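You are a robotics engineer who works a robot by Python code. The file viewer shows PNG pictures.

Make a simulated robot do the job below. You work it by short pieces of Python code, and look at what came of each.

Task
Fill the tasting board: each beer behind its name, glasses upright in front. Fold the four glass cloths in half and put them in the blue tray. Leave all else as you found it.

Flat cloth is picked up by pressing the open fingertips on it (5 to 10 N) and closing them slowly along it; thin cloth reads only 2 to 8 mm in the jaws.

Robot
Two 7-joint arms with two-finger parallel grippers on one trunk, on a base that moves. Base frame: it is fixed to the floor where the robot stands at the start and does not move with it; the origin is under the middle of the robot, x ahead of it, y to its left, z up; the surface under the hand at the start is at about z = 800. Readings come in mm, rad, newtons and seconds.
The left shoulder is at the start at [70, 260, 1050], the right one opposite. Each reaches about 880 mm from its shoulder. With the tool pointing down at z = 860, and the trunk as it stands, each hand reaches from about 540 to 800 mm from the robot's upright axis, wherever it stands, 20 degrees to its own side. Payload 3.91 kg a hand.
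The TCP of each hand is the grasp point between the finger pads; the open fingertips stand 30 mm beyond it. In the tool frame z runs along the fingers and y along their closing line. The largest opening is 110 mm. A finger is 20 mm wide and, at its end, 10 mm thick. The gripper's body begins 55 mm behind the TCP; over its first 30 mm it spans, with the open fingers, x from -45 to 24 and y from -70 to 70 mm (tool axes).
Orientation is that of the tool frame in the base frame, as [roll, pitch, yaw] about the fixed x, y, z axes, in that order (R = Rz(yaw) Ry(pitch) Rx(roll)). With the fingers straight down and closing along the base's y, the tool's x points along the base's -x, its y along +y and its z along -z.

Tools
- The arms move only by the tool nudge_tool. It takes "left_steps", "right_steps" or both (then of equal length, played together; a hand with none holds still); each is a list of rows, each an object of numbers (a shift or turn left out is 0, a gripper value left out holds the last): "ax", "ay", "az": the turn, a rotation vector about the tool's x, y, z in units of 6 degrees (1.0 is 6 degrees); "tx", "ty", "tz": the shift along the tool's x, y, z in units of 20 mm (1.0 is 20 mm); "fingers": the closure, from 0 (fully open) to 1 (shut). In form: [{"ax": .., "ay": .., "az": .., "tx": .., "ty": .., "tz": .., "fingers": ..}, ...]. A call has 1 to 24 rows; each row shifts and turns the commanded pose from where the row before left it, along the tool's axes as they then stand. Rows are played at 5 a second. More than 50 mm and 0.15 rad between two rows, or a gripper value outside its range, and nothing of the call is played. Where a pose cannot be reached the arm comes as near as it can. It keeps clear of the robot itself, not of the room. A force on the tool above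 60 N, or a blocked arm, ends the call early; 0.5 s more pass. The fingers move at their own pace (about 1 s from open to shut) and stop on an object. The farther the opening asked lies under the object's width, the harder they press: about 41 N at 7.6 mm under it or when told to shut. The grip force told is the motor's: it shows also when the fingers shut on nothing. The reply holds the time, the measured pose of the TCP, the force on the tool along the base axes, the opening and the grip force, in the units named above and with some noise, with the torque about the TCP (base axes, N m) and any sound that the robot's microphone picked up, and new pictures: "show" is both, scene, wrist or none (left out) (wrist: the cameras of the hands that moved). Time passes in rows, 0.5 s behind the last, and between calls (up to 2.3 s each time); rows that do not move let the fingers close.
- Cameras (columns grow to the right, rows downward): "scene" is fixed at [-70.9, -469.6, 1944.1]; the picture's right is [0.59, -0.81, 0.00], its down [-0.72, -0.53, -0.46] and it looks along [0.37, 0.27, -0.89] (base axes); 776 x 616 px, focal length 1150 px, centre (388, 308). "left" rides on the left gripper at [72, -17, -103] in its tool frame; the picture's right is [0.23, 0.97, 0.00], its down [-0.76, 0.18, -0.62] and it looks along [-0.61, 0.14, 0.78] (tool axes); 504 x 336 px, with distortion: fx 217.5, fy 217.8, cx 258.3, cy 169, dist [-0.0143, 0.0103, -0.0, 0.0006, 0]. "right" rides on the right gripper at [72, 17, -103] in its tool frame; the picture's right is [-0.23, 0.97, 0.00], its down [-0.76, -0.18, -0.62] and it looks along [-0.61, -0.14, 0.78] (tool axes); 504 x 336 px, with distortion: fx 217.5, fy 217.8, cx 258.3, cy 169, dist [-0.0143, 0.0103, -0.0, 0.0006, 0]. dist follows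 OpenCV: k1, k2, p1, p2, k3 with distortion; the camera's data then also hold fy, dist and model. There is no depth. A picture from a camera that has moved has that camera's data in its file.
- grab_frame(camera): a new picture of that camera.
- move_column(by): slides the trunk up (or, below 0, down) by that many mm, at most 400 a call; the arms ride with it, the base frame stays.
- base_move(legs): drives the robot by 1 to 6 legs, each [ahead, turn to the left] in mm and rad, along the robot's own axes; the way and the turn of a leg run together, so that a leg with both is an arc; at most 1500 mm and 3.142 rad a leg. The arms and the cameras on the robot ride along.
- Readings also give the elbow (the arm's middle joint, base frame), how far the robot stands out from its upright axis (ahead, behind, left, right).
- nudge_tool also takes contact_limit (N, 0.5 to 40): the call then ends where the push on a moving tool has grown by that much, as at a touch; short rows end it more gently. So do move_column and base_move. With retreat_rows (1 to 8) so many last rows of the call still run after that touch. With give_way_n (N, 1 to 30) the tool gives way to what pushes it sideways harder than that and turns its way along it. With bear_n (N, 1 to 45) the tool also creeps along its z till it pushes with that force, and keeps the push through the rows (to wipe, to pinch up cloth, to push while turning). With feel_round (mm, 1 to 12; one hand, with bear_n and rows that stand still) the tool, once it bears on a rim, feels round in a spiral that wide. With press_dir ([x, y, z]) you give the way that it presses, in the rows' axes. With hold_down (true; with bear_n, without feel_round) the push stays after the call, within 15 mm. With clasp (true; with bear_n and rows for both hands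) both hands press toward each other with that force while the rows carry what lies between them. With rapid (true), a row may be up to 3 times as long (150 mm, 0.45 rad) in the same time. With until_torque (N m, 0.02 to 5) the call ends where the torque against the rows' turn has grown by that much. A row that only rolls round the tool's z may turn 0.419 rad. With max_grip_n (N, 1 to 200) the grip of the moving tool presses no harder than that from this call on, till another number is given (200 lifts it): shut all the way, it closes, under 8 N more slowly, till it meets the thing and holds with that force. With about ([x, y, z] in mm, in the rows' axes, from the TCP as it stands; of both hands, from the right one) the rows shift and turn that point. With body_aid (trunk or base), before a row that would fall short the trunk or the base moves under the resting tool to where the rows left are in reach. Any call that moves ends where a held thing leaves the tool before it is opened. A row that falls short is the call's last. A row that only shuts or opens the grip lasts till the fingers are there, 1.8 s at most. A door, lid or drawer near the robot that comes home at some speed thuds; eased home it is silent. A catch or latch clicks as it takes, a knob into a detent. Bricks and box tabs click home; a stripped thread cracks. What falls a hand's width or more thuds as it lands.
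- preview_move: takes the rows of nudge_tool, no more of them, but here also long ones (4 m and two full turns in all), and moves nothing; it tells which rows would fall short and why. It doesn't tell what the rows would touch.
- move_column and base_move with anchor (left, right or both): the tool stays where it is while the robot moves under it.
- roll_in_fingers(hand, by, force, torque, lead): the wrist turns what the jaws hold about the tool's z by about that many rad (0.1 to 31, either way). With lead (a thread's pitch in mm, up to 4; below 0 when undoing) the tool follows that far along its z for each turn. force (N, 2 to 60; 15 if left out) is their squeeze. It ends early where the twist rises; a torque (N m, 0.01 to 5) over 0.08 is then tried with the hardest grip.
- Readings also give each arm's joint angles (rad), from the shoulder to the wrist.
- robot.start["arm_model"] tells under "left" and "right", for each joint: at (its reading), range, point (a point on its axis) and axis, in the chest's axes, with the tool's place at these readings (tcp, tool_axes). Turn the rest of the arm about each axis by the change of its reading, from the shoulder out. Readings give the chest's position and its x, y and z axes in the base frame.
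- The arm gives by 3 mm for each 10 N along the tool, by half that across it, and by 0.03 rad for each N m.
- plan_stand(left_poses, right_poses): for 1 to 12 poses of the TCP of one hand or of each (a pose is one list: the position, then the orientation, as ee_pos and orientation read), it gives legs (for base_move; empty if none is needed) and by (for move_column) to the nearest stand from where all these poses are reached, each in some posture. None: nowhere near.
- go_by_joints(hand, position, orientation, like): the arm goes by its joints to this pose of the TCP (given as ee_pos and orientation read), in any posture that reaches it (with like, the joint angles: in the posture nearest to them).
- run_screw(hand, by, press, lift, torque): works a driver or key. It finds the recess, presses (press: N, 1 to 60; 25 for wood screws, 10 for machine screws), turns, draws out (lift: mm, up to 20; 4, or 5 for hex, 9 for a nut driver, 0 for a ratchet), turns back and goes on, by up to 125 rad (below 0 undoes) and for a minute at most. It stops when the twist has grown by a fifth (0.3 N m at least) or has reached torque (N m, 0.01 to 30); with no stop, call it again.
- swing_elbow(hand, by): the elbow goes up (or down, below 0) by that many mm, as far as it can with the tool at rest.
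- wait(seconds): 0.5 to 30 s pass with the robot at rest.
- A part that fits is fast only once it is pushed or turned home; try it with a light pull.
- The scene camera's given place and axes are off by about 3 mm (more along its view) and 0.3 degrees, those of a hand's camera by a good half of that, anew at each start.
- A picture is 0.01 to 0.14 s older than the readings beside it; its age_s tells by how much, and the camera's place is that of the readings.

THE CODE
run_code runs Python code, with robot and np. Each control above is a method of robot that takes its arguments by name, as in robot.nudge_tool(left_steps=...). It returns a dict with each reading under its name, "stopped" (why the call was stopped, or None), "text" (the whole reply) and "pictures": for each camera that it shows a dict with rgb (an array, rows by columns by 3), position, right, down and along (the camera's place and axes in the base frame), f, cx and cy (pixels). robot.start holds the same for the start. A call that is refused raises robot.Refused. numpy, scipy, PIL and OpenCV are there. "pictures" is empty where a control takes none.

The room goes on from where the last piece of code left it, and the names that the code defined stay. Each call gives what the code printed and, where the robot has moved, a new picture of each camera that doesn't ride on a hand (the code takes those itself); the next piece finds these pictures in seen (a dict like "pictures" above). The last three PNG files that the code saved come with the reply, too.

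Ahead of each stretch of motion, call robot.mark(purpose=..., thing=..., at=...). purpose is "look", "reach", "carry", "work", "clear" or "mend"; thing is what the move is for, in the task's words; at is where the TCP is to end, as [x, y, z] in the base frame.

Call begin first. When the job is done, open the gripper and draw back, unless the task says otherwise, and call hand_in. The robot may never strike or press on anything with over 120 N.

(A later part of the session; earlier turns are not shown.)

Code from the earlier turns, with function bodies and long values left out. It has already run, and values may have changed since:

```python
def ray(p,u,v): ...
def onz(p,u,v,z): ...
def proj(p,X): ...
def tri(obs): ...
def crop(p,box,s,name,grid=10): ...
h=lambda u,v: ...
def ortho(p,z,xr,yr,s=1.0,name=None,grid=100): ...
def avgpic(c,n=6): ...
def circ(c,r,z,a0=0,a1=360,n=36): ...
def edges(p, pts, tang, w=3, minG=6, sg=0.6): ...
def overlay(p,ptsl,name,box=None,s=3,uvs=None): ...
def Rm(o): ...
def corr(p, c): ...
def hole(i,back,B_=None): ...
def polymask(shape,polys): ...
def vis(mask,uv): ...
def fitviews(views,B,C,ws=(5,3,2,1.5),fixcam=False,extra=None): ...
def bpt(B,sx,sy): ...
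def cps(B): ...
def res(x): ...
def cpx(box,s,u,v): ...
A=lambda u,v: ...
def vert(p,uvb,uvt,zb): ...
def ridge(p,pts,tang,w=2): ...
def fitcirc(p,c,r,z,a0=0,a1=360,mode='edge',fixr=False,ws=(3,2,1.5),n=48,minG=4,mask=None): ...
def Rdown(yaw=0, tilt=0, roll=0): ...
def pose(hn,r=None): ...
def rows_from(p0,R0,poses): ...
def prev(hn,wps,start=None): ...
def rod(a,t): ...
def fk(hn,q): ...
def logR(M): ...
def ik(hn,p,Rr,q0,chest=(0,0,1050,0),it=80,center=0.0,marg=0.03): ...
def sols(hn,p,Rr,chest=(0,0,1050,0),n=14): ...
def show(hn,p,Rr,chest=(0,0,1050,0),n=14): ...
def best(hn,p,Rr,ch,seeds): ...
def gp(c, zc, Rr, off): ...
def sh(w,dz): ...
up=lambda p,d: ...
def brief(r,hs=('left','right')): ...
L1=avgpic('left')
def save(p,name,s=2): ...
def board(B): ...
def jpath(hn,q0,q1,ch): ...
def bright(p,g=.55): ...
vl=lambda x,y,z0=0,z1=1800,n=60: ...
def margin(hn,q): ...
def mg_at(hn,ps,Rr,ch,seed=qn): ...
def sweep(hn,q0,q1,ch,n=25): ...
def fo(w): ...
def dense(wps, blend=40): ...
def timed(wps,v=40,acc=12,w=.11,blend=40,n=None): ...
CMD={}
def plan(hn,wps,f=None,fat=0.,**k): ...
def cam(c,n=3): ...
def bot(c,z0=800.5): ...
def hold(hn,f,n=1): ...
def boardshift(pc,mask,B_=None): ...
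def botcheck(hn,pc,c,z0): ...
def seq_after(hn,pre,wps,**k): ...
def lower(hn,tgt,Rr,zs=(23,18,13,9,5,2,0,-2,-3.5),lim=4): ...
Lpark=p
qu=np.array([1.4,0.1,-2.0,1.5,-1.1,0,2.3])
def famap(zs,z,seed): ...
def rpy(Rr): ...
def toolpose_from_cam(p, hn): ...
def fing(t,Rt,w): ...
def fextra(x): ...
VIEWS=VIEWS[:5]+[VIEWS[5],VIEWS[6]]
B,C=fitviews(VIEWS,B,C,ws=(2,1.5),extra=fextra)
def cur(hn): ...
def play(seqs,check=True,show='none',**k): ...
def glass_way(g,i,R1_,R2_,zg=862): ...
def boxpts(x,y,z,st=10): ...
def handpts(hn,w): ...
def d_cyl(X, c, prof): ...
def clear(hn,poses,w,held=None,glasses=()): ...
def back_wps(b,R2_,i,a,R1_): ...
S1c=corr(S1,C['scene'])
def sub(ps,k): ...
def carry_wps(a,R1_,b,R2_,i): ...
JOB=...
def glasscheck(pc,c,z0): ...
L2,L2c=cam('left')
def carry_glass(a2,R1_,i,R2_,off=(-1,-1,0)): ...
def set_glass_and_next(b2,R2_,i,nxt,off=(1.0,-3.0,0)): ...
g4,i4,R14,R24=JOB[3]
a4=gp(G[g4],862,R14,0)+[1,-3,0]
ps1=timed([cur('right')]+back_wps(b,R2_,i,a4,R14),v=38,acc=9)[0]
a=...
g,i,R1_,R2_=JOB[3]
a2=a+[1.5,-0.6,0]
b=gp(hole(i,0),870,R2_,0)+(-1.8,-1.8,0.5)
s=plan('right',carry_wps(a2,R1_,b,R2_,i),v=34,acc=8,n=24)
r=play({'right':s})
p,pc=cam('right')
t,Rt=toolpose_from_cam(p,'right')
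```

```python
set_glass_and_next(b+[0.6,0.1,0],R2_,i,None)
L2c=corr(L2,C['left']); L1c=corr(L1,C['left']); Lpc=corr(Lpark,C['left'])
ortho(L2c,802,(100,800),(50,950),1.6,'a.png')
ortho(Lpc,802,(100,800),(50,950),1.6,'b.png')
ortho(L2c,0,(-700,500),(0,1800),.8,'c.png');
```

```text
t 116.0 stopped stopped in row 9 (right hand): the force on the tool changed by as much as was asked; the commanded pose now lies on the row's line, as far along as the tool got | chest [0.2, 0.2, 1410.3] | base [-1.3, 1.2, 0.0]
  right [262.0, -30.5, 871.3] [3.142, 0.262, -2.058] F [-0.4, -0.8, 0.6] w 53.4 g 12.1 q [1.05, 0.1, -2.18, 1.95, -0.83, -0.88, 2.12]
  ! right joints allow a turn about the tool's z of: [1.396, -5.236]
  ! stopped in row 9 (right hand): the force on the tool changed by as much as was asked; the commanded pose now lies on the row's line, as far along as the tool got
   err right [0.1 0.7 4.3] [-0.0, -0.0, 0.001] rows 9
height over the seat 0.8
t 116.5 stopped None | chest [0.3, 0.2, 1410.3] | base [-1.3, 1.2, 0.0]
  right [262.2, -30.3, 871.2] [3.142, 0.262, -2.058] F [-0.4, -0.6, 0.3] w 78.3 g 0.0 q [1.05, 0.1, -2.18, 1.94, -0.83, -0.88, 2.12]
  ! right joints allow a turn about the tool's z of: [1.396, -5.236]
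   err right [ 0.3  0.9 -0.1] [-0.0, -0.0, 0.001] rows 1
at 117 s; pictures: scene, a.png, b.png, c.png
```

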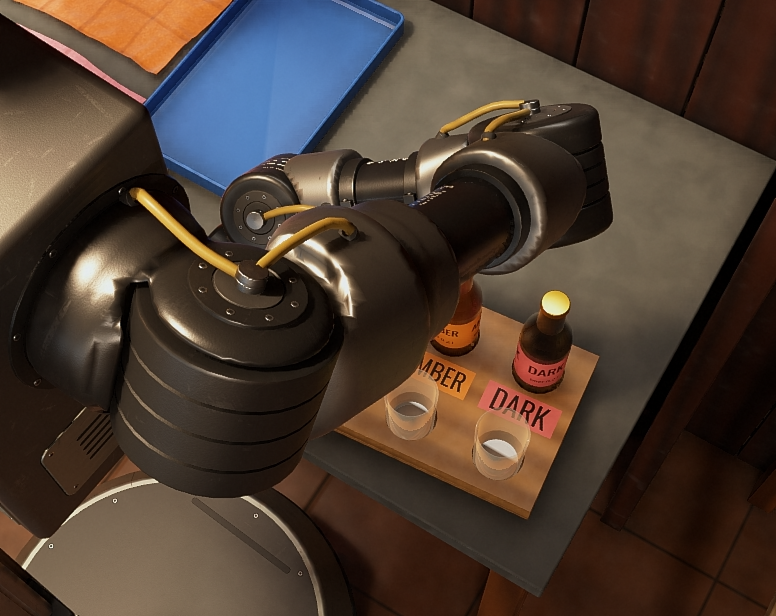

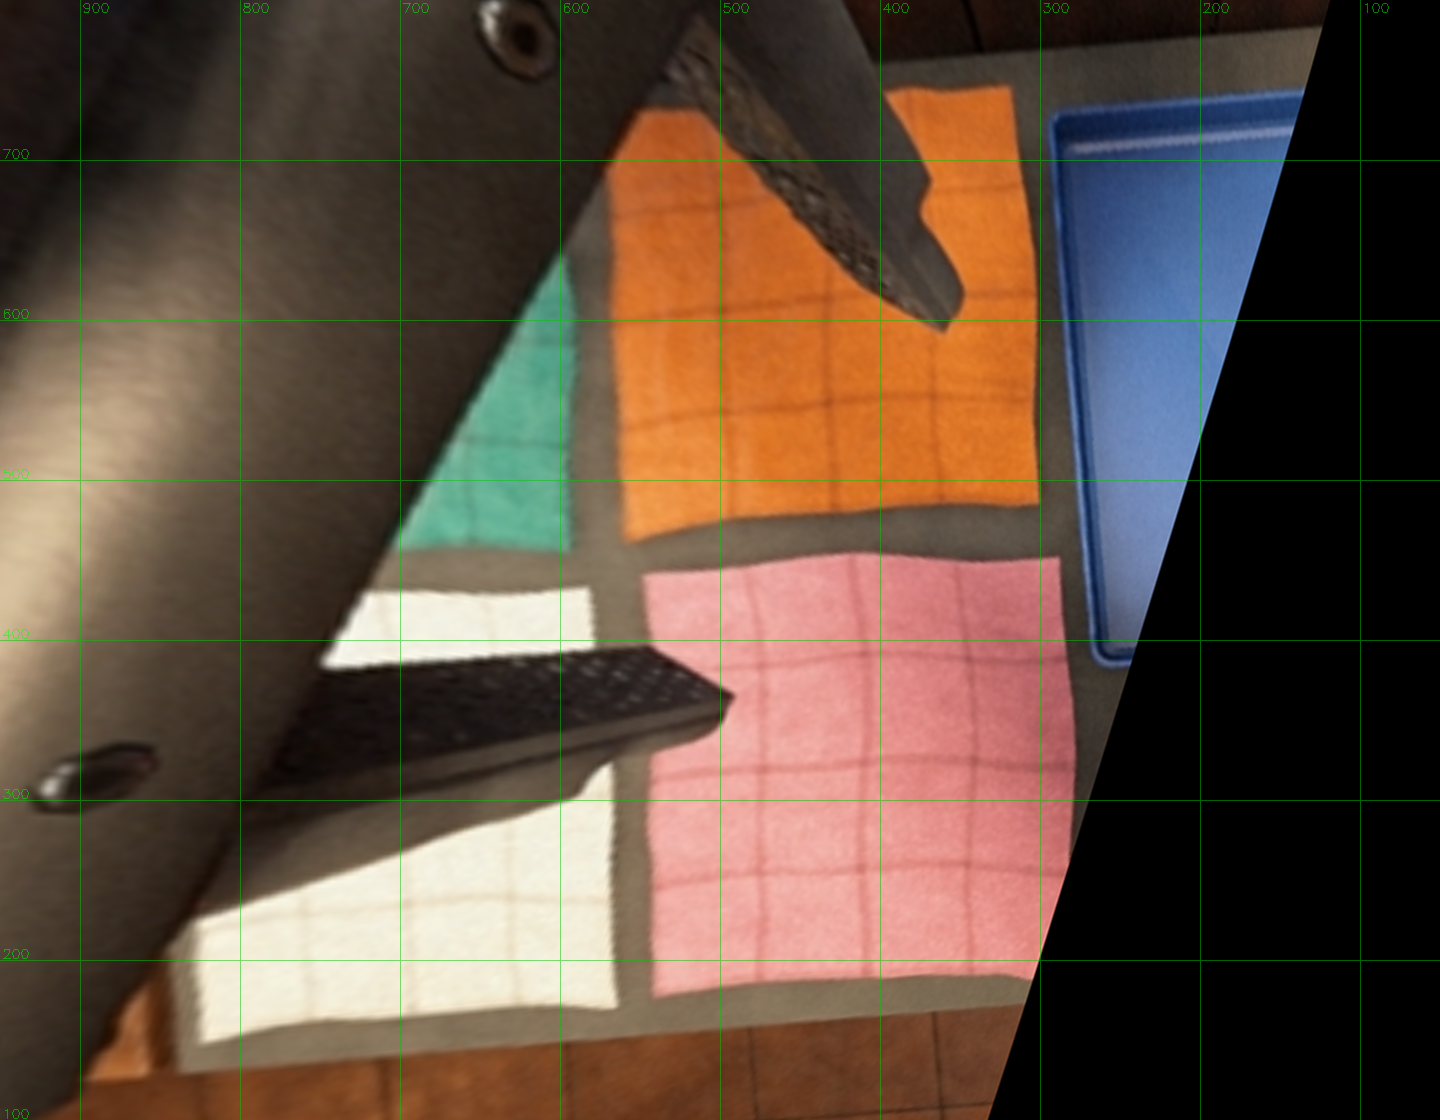

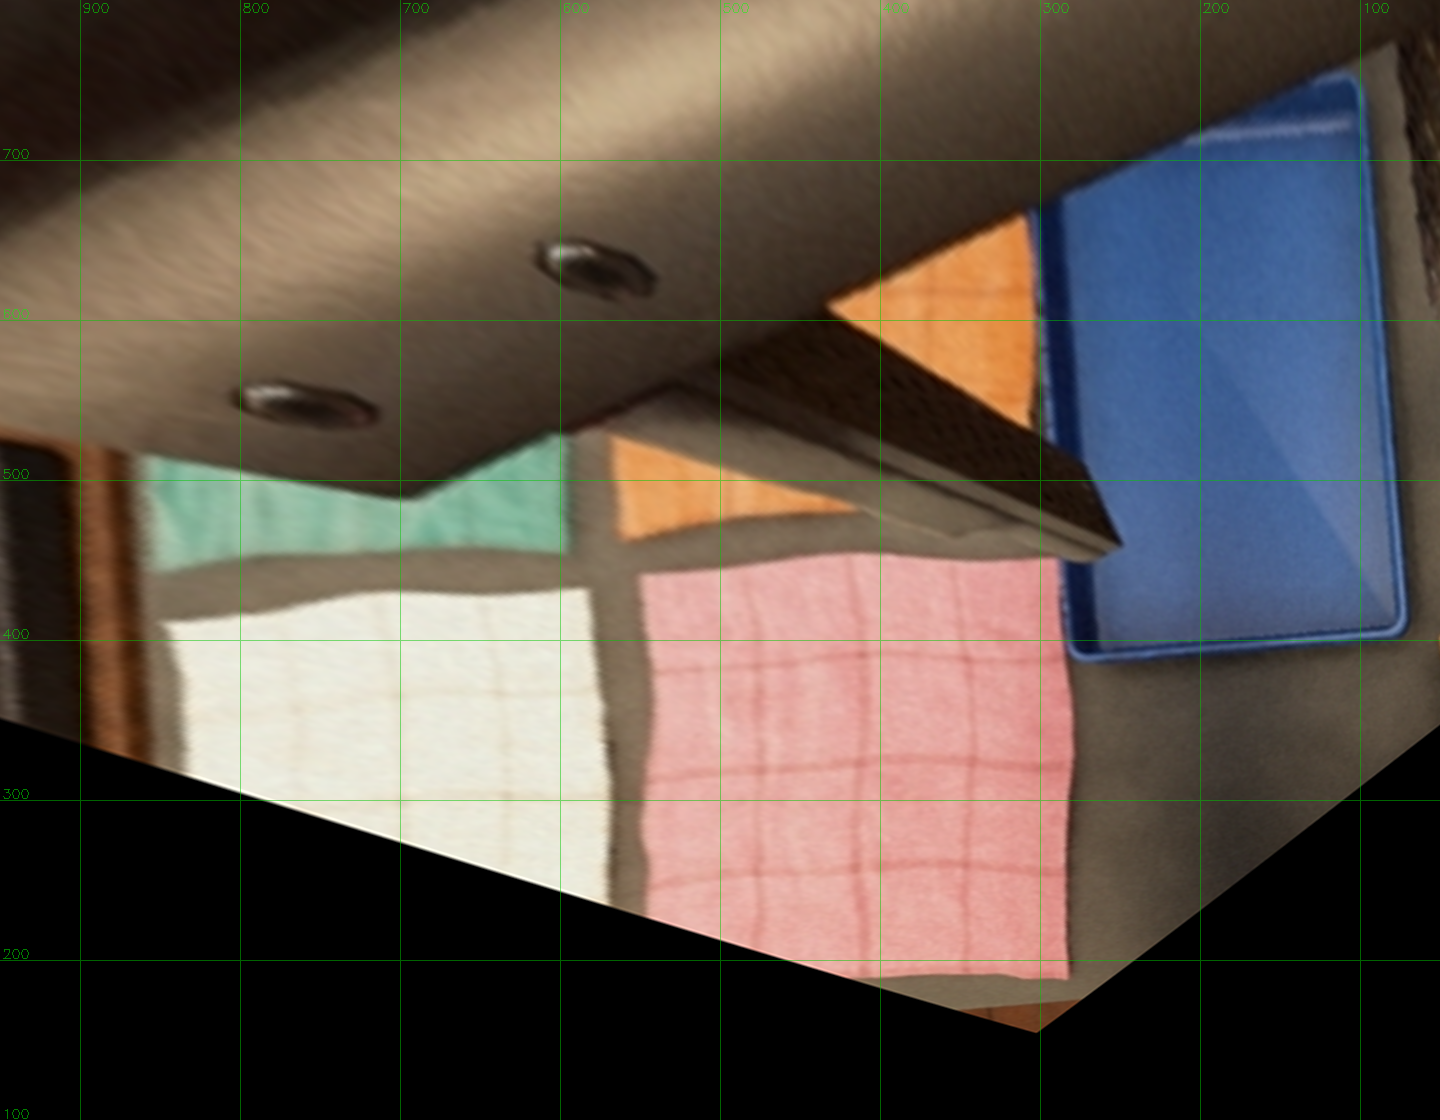

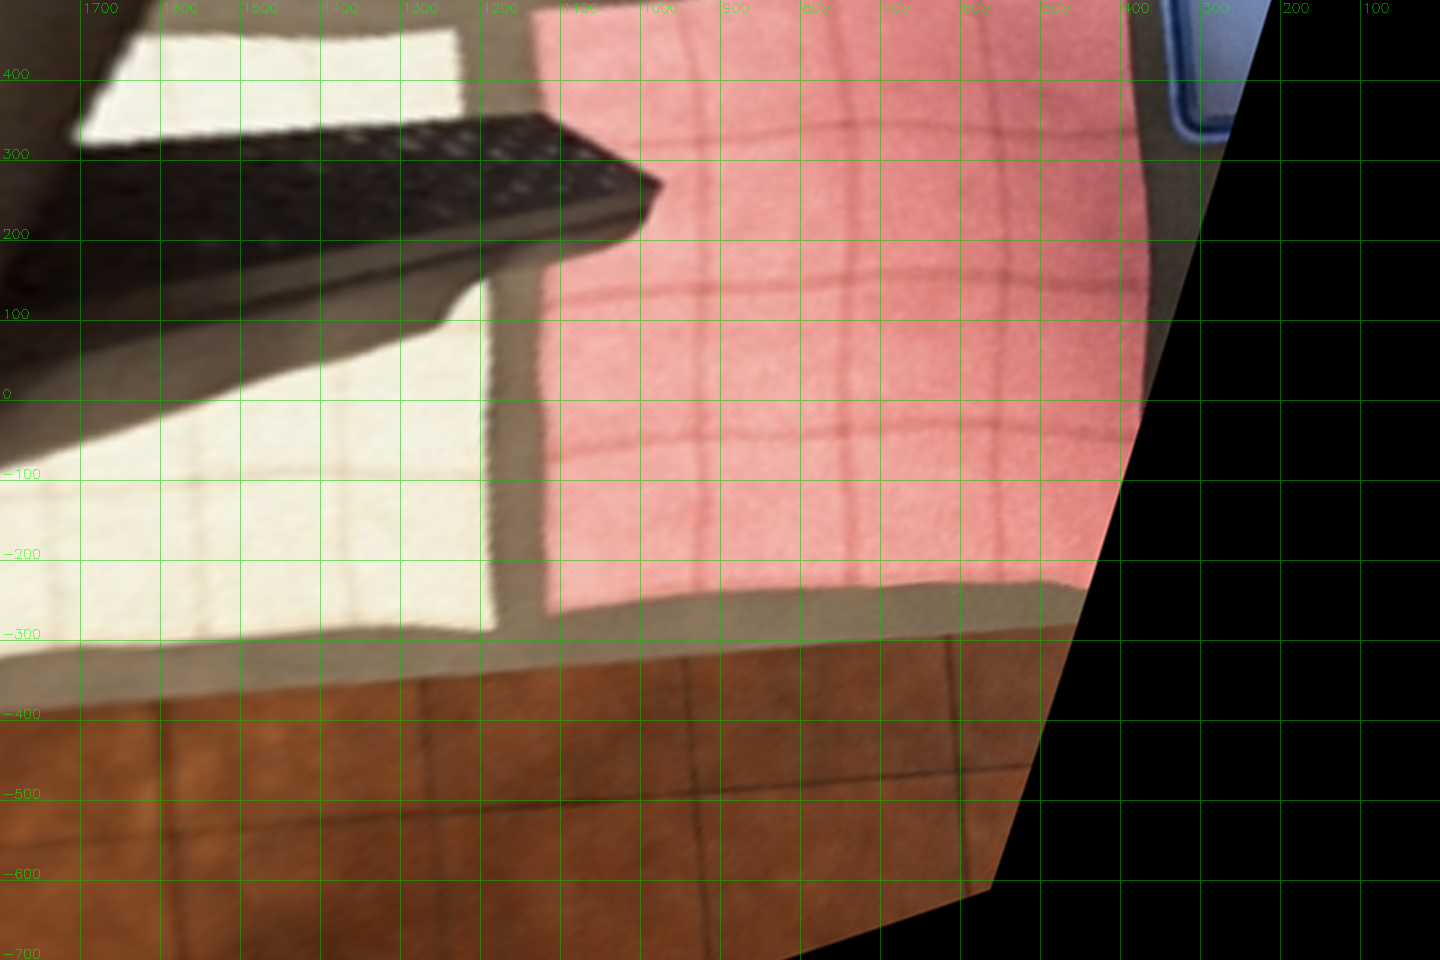

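```python
# tray rim by edge fit in several views
def traym(T):
    cx,cy,yaw,hl,hw,z=T; a_=np.radians(yaw); ex=np.array([np.cos(a_),np.sin(a_),0]); ey=np.array([-np.sin(a_),np.cos(a_),0]); c=np.array([cx,cy,z])
    k=[c+ex*sx*hl+ey*sy*hw for sx,sy in ((1,1),(1,-1),(-1,-1),(-1,1))]; pts=[];tg=[]
    for j in range(4):
        for t in np.linspace(.05,.95,25): pts.append(k[j]+(k[(j+1)%4]-k[j])*t); tg.append((k[(j+1)%4]-k[j])/np.linalg.norm(k[(j+1)%4]-k[j]))
    return np.array(pts),np.array(tg)
S2=corr(avgpic('scene',3),C['scene'])
print('near right rim corner',tri([(S2,259,205),(Lpc,*h(532,96)),(L1c,*cpx((130,0),5,755,403))]))
print('far right',tri([(S2,402,15),(Lpc,*h(372,362)),(L1c,*cpx((130,0),5,660,880))]))
print('near left',tri([(Lpc,*h(706,230)),(L1c,*cpx((130,0),5,1099,462)),(L2c,*h(566,27))]))
print('far left',tri([(L1c,*cpx((130,0),5,920,905)),(L2c,*h(242,187))]))
TR=np.array([558,183,4.4,164,98,826.])
overlay(S2,[traym(TR)[0]],'a.png',(130,0,420,230),4); overlay(Lpc,[traym(TR)[0]],'b.png',(170,30,380,220),5)
# margin tables for the elbow-up family (right arm; left by mirror), j7 ignored
from scipy.interpolate import RegularGridInterpolator as RGI
RS=np.arange(150,681,35.); AZ=np.arange(-50,81,10.); DZ=np.arange(240,601,60.)  # shoulder height above TCP
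MT=np.zeros((len(RS),len(AZ),len(DZ)))
for a_i,rr in enumerate(RS):
    for b_i,az in enumerate(AZ):
        for c_i,dz_ in enumerate(DZ):
            p_=(70+rr*np.cos(np.radians(az)),-260+rr*np.sin(np.radians(az)),-dz_)
            q,e,er,pts=ik('free',p_,Rdown(az),qu,(0,0,0,0),center=.3,it=32,marg=0.01)
            MT[a_i,b_i,c_i]=margin('free',q) if e<1 and er<.01 else -e/150-er-.02
MI=RGI((RS,AZ,DZ),MT,bounds_error=False,fill_value=-1)
print('ok')
```

```text
near right rim corner (array([403.8,  72.2, 822. ]), [3.0, 0.8, 2.2])
far right (array([726.1, 100.1, 826.5]), [1.4, 3.5, 2.2])
near left (array([388., 260., 831.]), [1.0, 1.3, 0.7])
far left (array([708.6, 289.6, 826.5]), [0.3, 0.3])
ok
at 117 s; pictures: a.png, b.png
```

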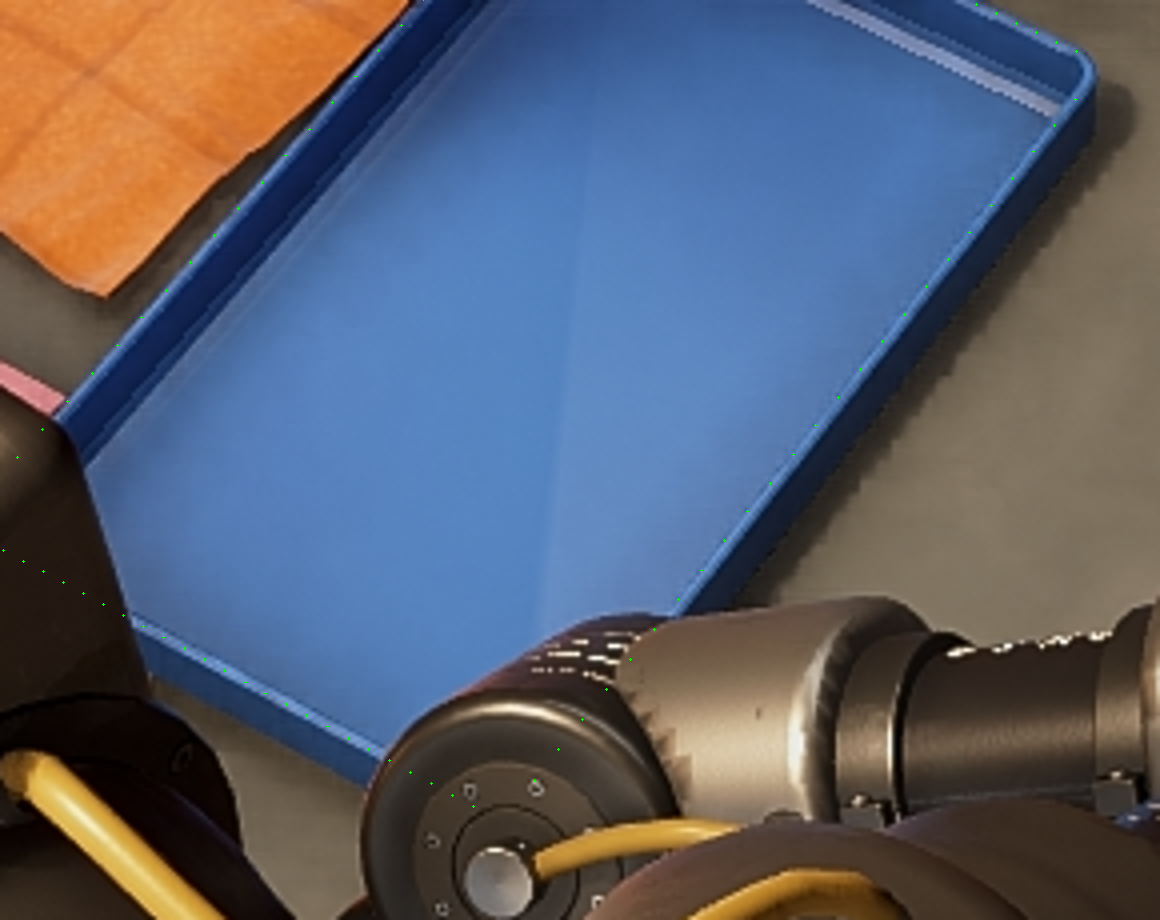

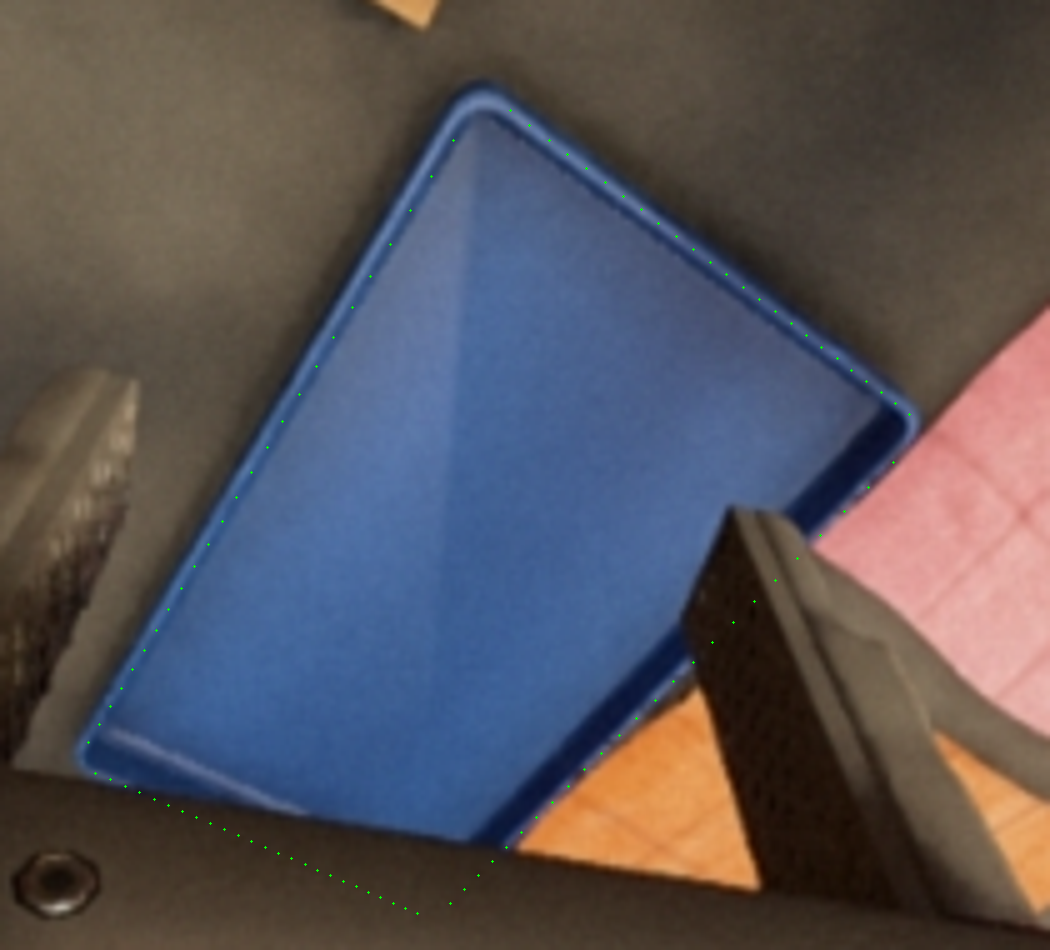

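```python
TC=np.array([557,180.5]); TY=4.6
CL={'pink':((320,411),(92,1)),'white':((300,697),(93,3)),'orange':((612,433),(93,3)),'mint':((587,723),(92,2))}
def uvec(a_): return np.array([np.cos(np.radians(a_)),np.sin(np.radians(a_))])
def mgw(hn,xy,z,st,zs):
    # st: Nx3 (x,y,heading deg)
    d=np.array(xy)[None]-st[:,:2]; hd=np.radians(st[:,2]); x=d[:,0]*np.cos(hd)+d[:,1]*np.sin(hd); y=-d[:,0]*np.sin(hd)+d[:,1]*np.cos(hd)
    if hn=='left': y=-y
    return MI(np.stack([np.hypot(x-70,y+260),np.degrees(np.arctan2(y+260,x-70)),np.full(len(x),zs-z)],1))
def pairm(c,phi,zl,st,zs,hs=88):
    return np.min([mgw(hn,np.array(c)+s*hs*uvec(phi),z,st,zs) for hn,s in (('left',1),('right',-1)) for z in zl],0)
def traymg(st,zs):
    n=uvec(TY+90)
    return np.min([pairm(TC-55*n,TY,(985,930),st,zs),pairm(TC+70*n,TY,(845,930),st,zs)],0)
HD=np.arange(-70,70,2.)
for zs in (1250,1290,1330,1370):
    res_=[]
    for x0 in range(-60,101,20):
        for y0 in range(340,521,20):
            if np.hypot(150-x0,758-y0)<300: continue
            st=np.stack([np.full(len(HD),x0),np.full(len(HD),y0),HD],1); m=traymg(st,zs); o=[('tray',round(m.max(),2),HD[m.argmax()])]
            for k,(c,phis) in CL.items():
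                bb=max([(lambda m:(m.max(),HD[m.argmax()],ph))(pairm(c,ph,(830,960),st,zs)) for ph in phis]); o.append((k,round(bb[0],2),bb[1],bb[2]))
            res_.append((min(v[1] for v in o),x0,y0,o))
    res_.sort(key=lambda v:-v[0]); print(zs)
    for v in res_[:3]: print('  ',v[1],v[2],[tuple(float(e) if not isinstance(e,str) else e for e in t_) for t_ in v[3]])
```

```text
1250
   20 420 [('tray', 0.07, -34.0), ('pink', 0.05, 0.0, 92.0), ('white', 0.32, 38.0, 93.0), ('orange', 0.34, 2.0, 93.0), ('mint', 0.15, 22.0, 92.0)]
   20 400 [('tray', 0.07, -32.0), ('pink', 0.07, 2.0, 92.0), ('white', 0.34, 42.0, 93.0), ('orange', 0.34, 4.0, 93.0), ('mint', 0.04, 22.0, 92.0)]
   20 440 [('tray', 0.04, -36.0), ('pink', 0.06, -4.0, 92.0), ('white', 0.28, 34.0, 93.0), ('orange', 0.35, 0.0, 93.0), ('mint', 0.2, 22.0, 92.0)]
1290
   40 440 [('tray', 0.09, -36.0), ('pink', 0.07, -4.0, 92.0), ('white', 0.25, 38.0, 93.0), ('orange', 0.35, 0.0, 93.0), ('mint', 0.22, 22.0, 92.0)]
   40 460 [('tray', 0.08, -38.0), ('pink', 0.07, -6.0, 92.0), ('white', 0.23, 34.0, 93.0), ('orange', 0.35, -2.0, 93.0), ('mint', 0.24, 22.0, 92.0)]
   40 400 [('tray', 0.13, -30.0), ('pink', 0.07, 2.0, 92.0), ('white', 0.31, 44.0, 93.0), ('orange', 0.35, 4.0, 93.0), ('mint', 0.06, 24.0, 92.0)]
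1330
   60 440 [('tray', 0.13, -36.0), ('pink', 0.11, -4.0, 92.0), ('white', 0.24, 42.0, 93.0), ('orange', 0.36, 0.0, 93.0), ('mint', 0.19, 22.0, 92.0)]
   60 460 [('tray', 0.12, -38.0), ('pink', 0.1, -8.0, 92.0), ('white', 0.22, 38.0, 93.0), ('orange', 0.36, -2.0, 93.0), ('mint', 0.27, 22.0, 92.0)]
   60 420 [('tray', 0.14, -34.0), ('pink', 0.09, 0.0, 92.0), ('white', 0.27, 46.0, 93.0), ('orange', 0.36, 2.0, 93.0), ('mint', 0.16, 24.0, 92.0)]
1370
   80 440 [('tray', 0.16, -36.0), ('pink', 0.15, -4.0, 92.0), ('white', 0.25, 48.0, 93.0), ('orange', 0.37, 0.0, 93.0), ('mint', 0.18, 22.0, 92.0)]
   80 420 [('tray', 0.17, -34.0), ('pink', 0.14, 0.0, 92.0), ('white', 0.28, 52.0, 93.0), ('orange', 0.36, 2.0, 93.0), ('mint', 0.13, 24.0, 92.0)]
   80 460 [('tray', 0.13, -40.0), ('pink', 0.16, -8.0, 92.0), ('white', 0.23, 44.0, 93.0), ('orange', 0.37, -2.0, 93.0), ('mint', 0.26, 22.0, 92.0)]
at 117 s; pictures: none, as the robot has not moved
```

```python
ortho(corr(VIEWS[5][1],C['left']),0,(-500,500),(-100,1300),.8,'a.png')
p,pc=cam('right'); ortho(pc,0,(-500,500),(-100,1300),.8,'b.png'); save(p,'c.png')
```

```text
at 117 s; pictures: a.png, b.png, c.png
```

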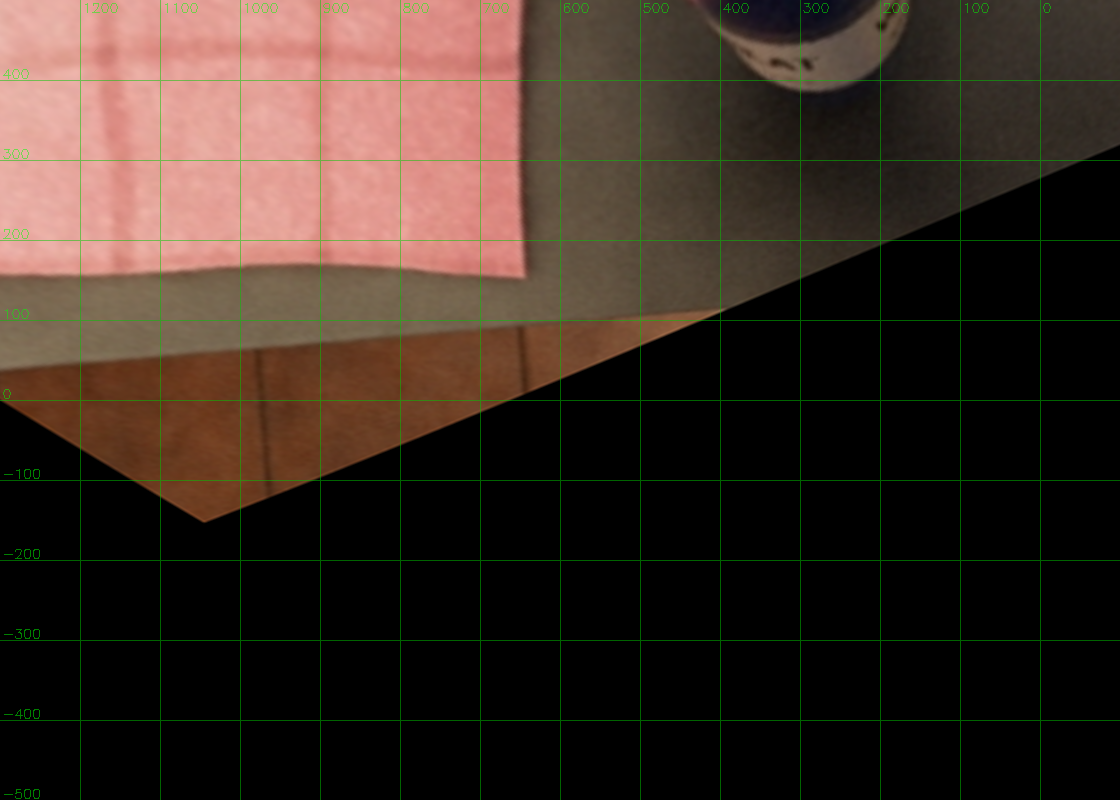

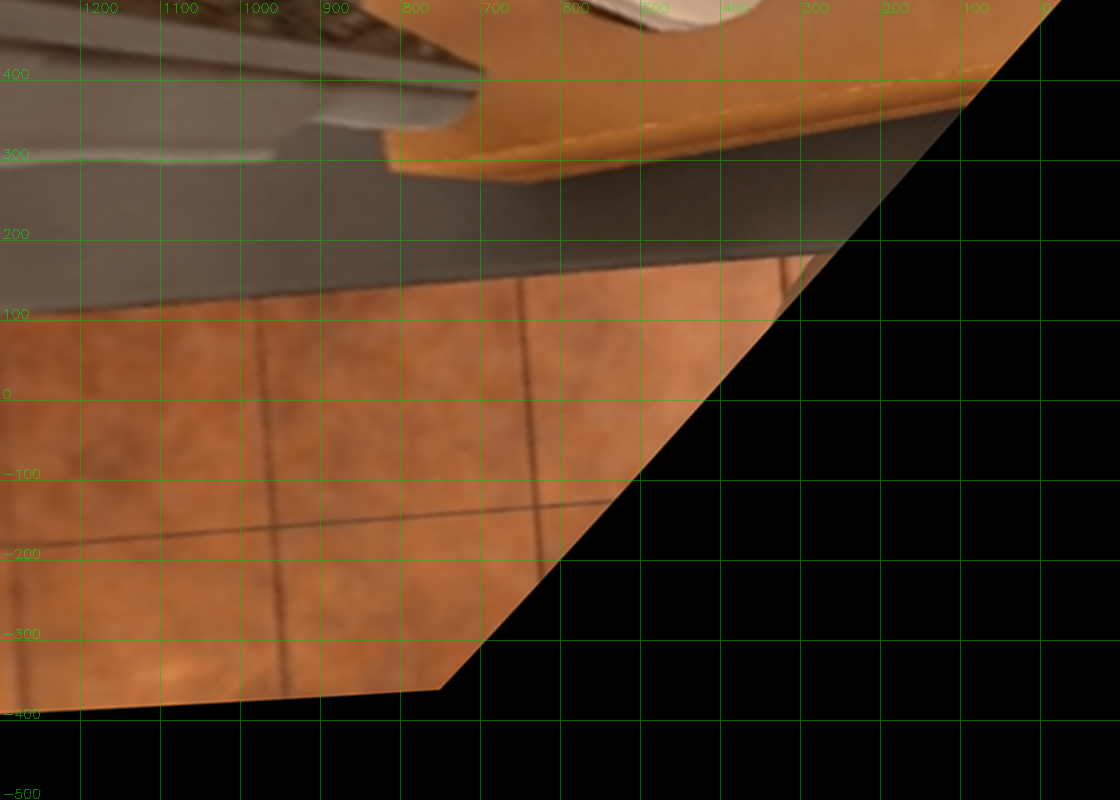

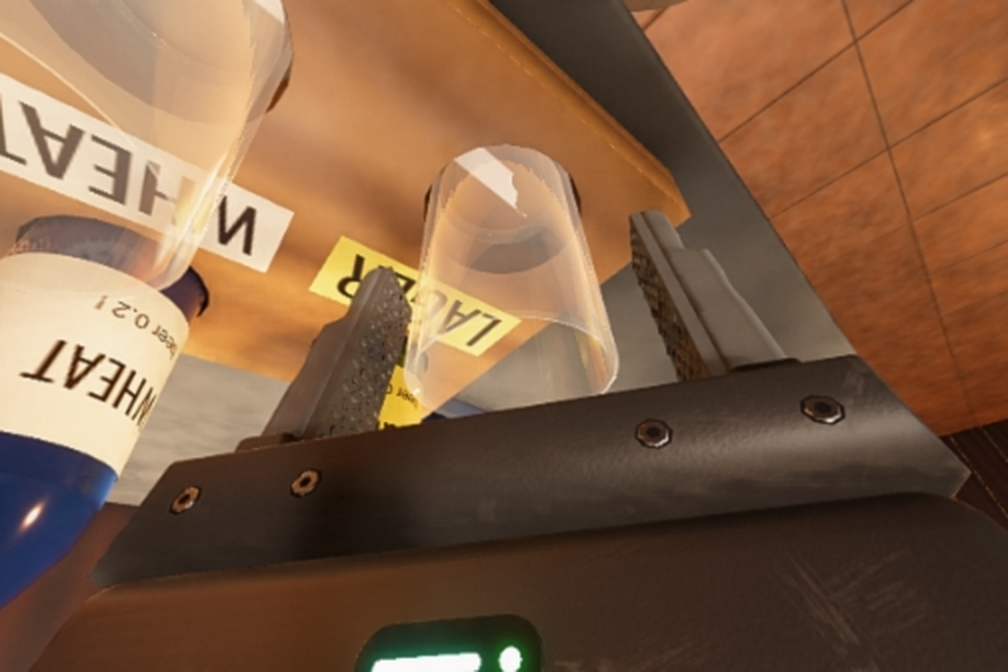

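```python
t,Rt=cur('right')
sr=plan('right',[(np.array([t[0]-4,t[1]-6,1045]),Rt,45),((330,-60,1065),Rdown(55,0))],v=34,acc=8); print(len(sr),clear('right',sr,78,None,[(hole(1,0),894),(hole(0,0),894)]))
sl=plan('left',[((510,330,1290),Rdown(40,70))],w=.135); print(len(sl))
robot.mark(purpose='look',thing='room over the glass cloths',at=[510,330,1290])
r=play({'right':sr,'left':sl})
p,pc=cam('left'); L3=p
wall=lambda y,z:np.array([779-0.0805*(y-200)-10,y,z])
overlay(bright(pc,.7),[np.array([wall(y,z) for y in range(0,1500,25)]) for z in (1200,1400,1600)]+[np.array([wall(y,z) for z in range(800,1800,25)]) for y in (400,800)],'a.png',s=2)
```

```text
12 {'b0': 16, 'b1': 44, 'b2': 105, 'b3': 195, 'g0': 29, 'g1': 12, 'part': 362}
13
NOT PLAYED: left hand would fall short: row 10, 11, 12 (row 10: joint 3, 5 at its end (1 is at the shoulder); short by 7.0 mm and 0.07 rad; the last pose is in reach with the trunk moved by -150.0 mm; with body_aid the robot looks for a place from which the rows are in reach)
Traceback (most recent call last):
  File "code57", line 6, in <module>
    r=play({'right':sr,'left':sl})
  File "code35", line 10, in play
    if 'every row is in reach' not in t: print('NOT PLAYED:',t); raise RuntimeError('reach')
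                                                                 ^^^^^^^^^^^^^^^^^^^^^^^^^^^
RuntimeError: reach
at 117 s; pictures: scene
```

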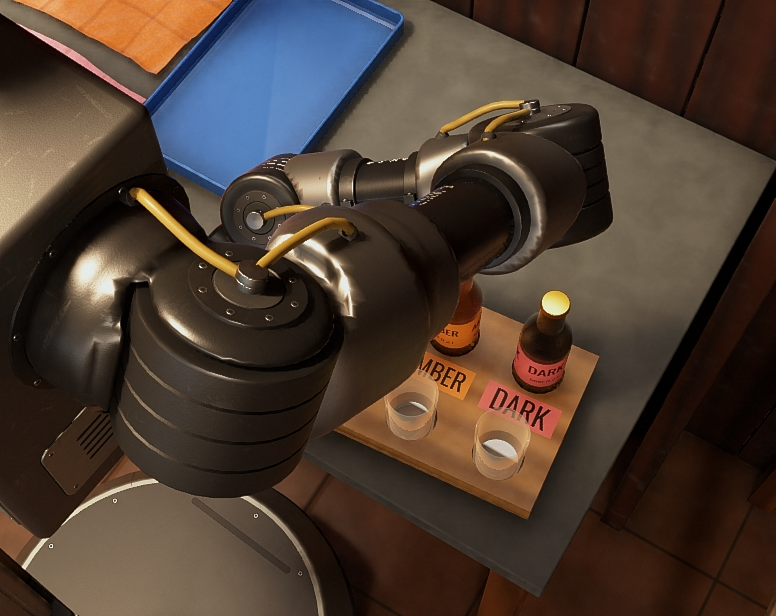

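```python
done=False
for pos,yaw,tilt in (((540,300,1270),25,70),((560,280,1250),15,70),((560,260,1260),10,65),((560,320,1290),30,60),((560,280,1290),20,60)):
    sl=plan('left',[(pos,Rdown(yaw,tilt))],w=.135)
    tx=robot.preview_move(left_steps=rows_from(*cur('left'),sl))['text']; print(pos,yaw,tilt,tx[:150])
    if 'every' in tx: done=True; break
if done:
    robot.mark(purpose='look',thing='room over the glass cloths',at=list(pos))
    r=play({'right':sr,'left':sl}); print(r['left_elbow'],r['right_elbow'])
    p,pc=cam('left'); L3=p
    wall=lambda y,z:np.array([779-0.0805*(y-200)-10,y,z])
    overlay(bright(pc,.7),[np.array([wall(y,z) for y in range(0,1500,25)]) for z in (1200,1400,1600)]+[np.array([wall(y,z) for z in range(800,1800,25)]) for y in (400,800)],'a.png',s=2)
```

```text
(540, 300, 1270) 25 70 left hand would fall short: row 10, 11, 12 (row 10: joint 3, 5 at its end (1 is at the shoulder); short by 5.0 mm and 0.052 rad; another posture of th
(560, 280, 1250) 15 70 left hand would fall short: row 11, 12, 13 (row 11: joint 3, 5 at its end (1 is at the shoulder); short by 4.0 mm and 0.052 rad; another posture of th
(560, 260, 1260) 10 65 every row is in reach
t 120.6 stopped None | chest [0.3, -0.0, 1410.4] | base [-1.3, 1.2, 0.0]
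  right [329.9, -60.0, 1065.3] [-3.14, 0.005, -2.18] F [-0.3, -0.3, 0.2] w 78.3 g 0.1 q [1.64, 0.02, -2.0, 2.22, -1.18, -0.2, 2.76]
  left [558.5, 261.6, 1260.4] [-3.128, 1.134, -2.955] F [-0.8, -0.7, -0.9] w 79.5 g 0.0 q [2.13, 0.13, -2.56, 2.37, -1.46, -1.01, -2.09]
  ! left joints allow a turn about the tool's z of: [0.873, -5.061]
  ! right joints allow a turn about the tool's z of: [0.175, -5.76]
   err right [-0.1  0.   0.3] [0.003, -0.004, 0.002] rows 14
   err left [-1.5  1.6  0.4] [-0.006, -0.001, -0.0] rows 14
[404.0, 292.0, 1588.0] [449.0, -239.0, 1424.0]
at 121 s; pictures: scene, a.png
```

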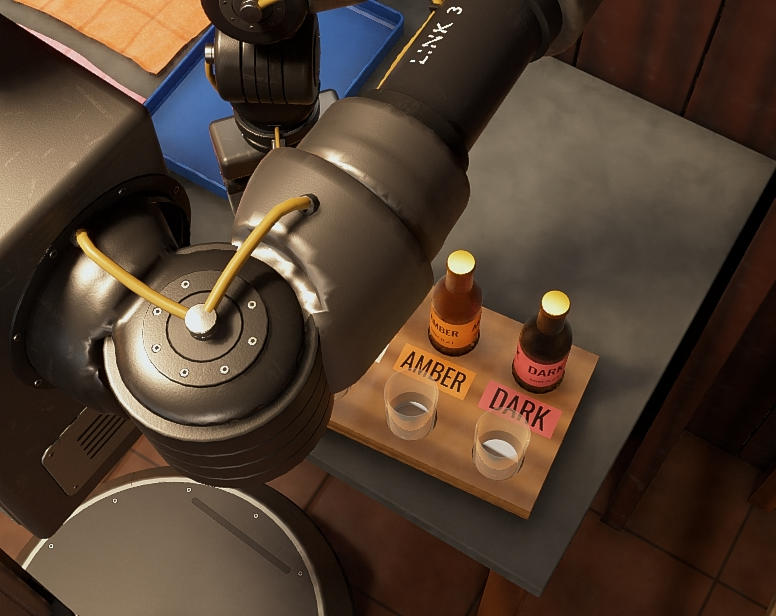

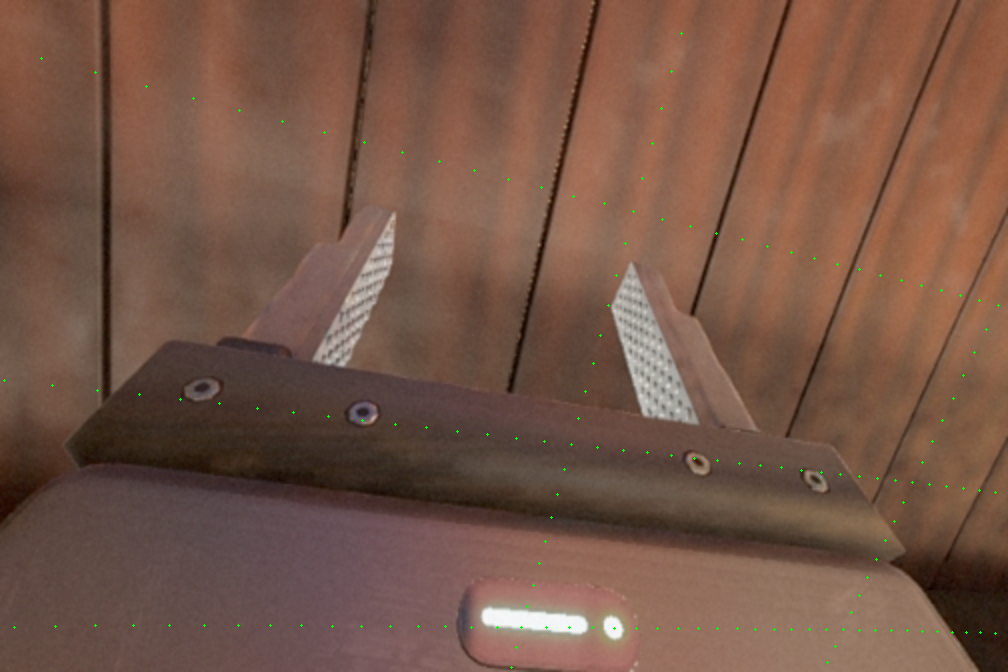

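```python
w0=onz(S1c,688,430,0); w1=onz(S1c,760,469,0); print('wall foot',w0,w1)
nw=np.array([np.cos(np.radians(4.6)),np.sin(np.radians(4.6)),0])
for uv in (h(925,589),h(1000,594)):
    o,d=ray(pc,*uv); print(o+d*((w0-o)@nw)/(d@nw))
crop(bright(pc,.45),(400,220,504,336),6,'a.png'); crop(bright(pc,.45),(0,180,100,290),6,'b.png')
sl=plan('left',[((410,125,1065),Rdown(55,0))],w=.135)
robot.mark(purpose='reach',thing='white glass cloth',at=[302,785,830])
r=play({'left':sl}); print(r['left_elbow'],r['right_elbow'],r['stands out'])
```

```text
wall foot [ 843.6 -456.5    0. ] [ 854.5 -595.4    0. ]
[ 731.3  940.4 1557.5]
[ 720.4 1074.8 1559.2]
t 124.4 stopped None | chest [0.3, 0.1, 1410.5] | base [-1.3, 1.2, 0.0]
  left [408.6, 126.3, 1065.6] [-3.131, 0.0, -2.187] F [0.3, 0.0, 0.0] w 79.5 g 0.0 q [1.76, 0.22, -2.18, 2.1, -0.98, -0.12, -1.97]
  ! left joints allow a turn about the tool's z of: [1.047, -4.887]
   err left [-1.4  1.3  0.6] [-0.006, -0.009, -0.005] rows 14
[441.0, 318.0, 1463.0] [449.0, -239.0, 1424.0] [520.0, 280.0, 400.0, 330.0]
at 124 s; pictures: scene, a.png, b.png
```

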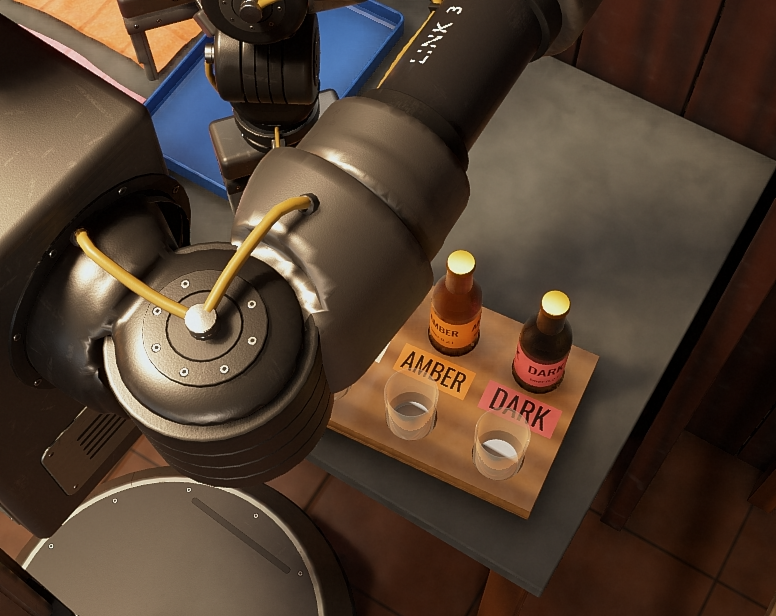

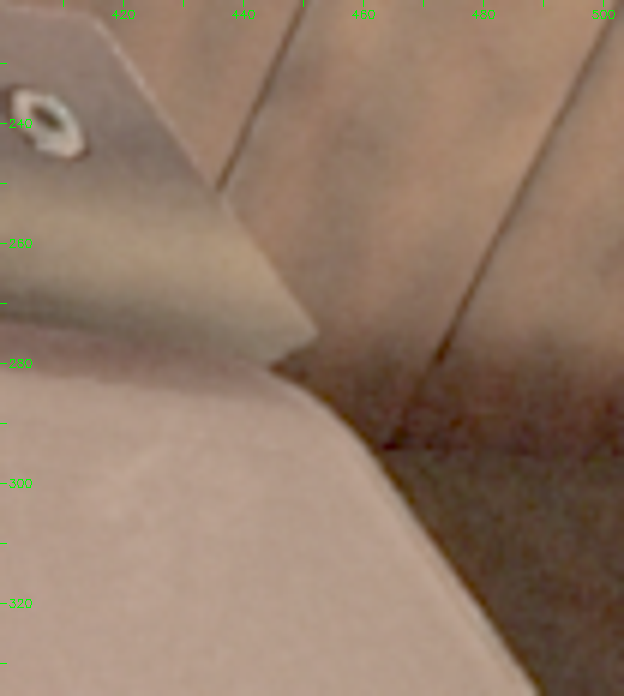

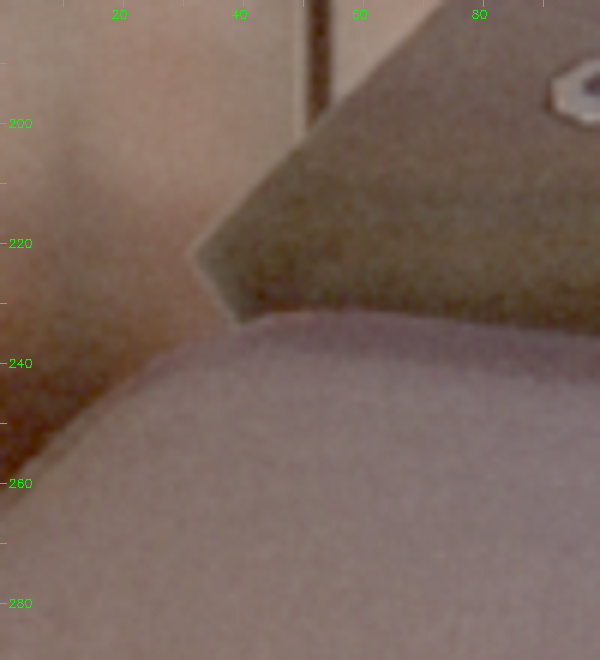

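```python
robot.mark(purpose='reach',thing='white glass cloth',at=[302,785,830])
r=robot.base_move(legs=[[0,np.pi/2],[259,0],[201,-np.pi/4]]); brief(r); CMD.clear(); print(r['left_elbow'],r['right_elbow'],r['stands out'],r['chest axes'])
pl,plc=cam('left'); pr,prc=cam('right')
ortho(plc,802,(50,800),(300,1100),1.4,'a.png'); ortho(prc,802,(50,800),(300,1100),1.4,'b.png'); save(pl,'c.png')
```

```text
t 132.6 stopped None | chest [79.6, 444.4, 1410.4] | base [79.4, 444.0, 0.781]
  left [280.6, 821.4, 1065.7] [-3.131, -0.002, -1.405] F [-0.4, 0.2, 0.2] w 79.5 g 0.0 q [1.76, 0.22, -2.18, 2.1, -0.98, -0.12, -1.97]
  right [355.5, 633.9, 1065.2] [-3.141, 0.003, -1.398] F [0.3, -0.5, -0.2] w 78.3 g 0.0 q [1.64, 0.02, -2.0, 2.22, -1.18, -0.2, 2.76]
[167.0, 981.0, 1463.0] [565.0, 591.0, 1424.0] [520.0, 280.0, 390.0, 330.0] [[0.7094, 0.7048, -0.0008], [-0.7048, 0.7094, 0.0006], [0.001, 0.0001, 1.0]]
at 133 s; pictures: scene, a.png, b.png, c.png
```

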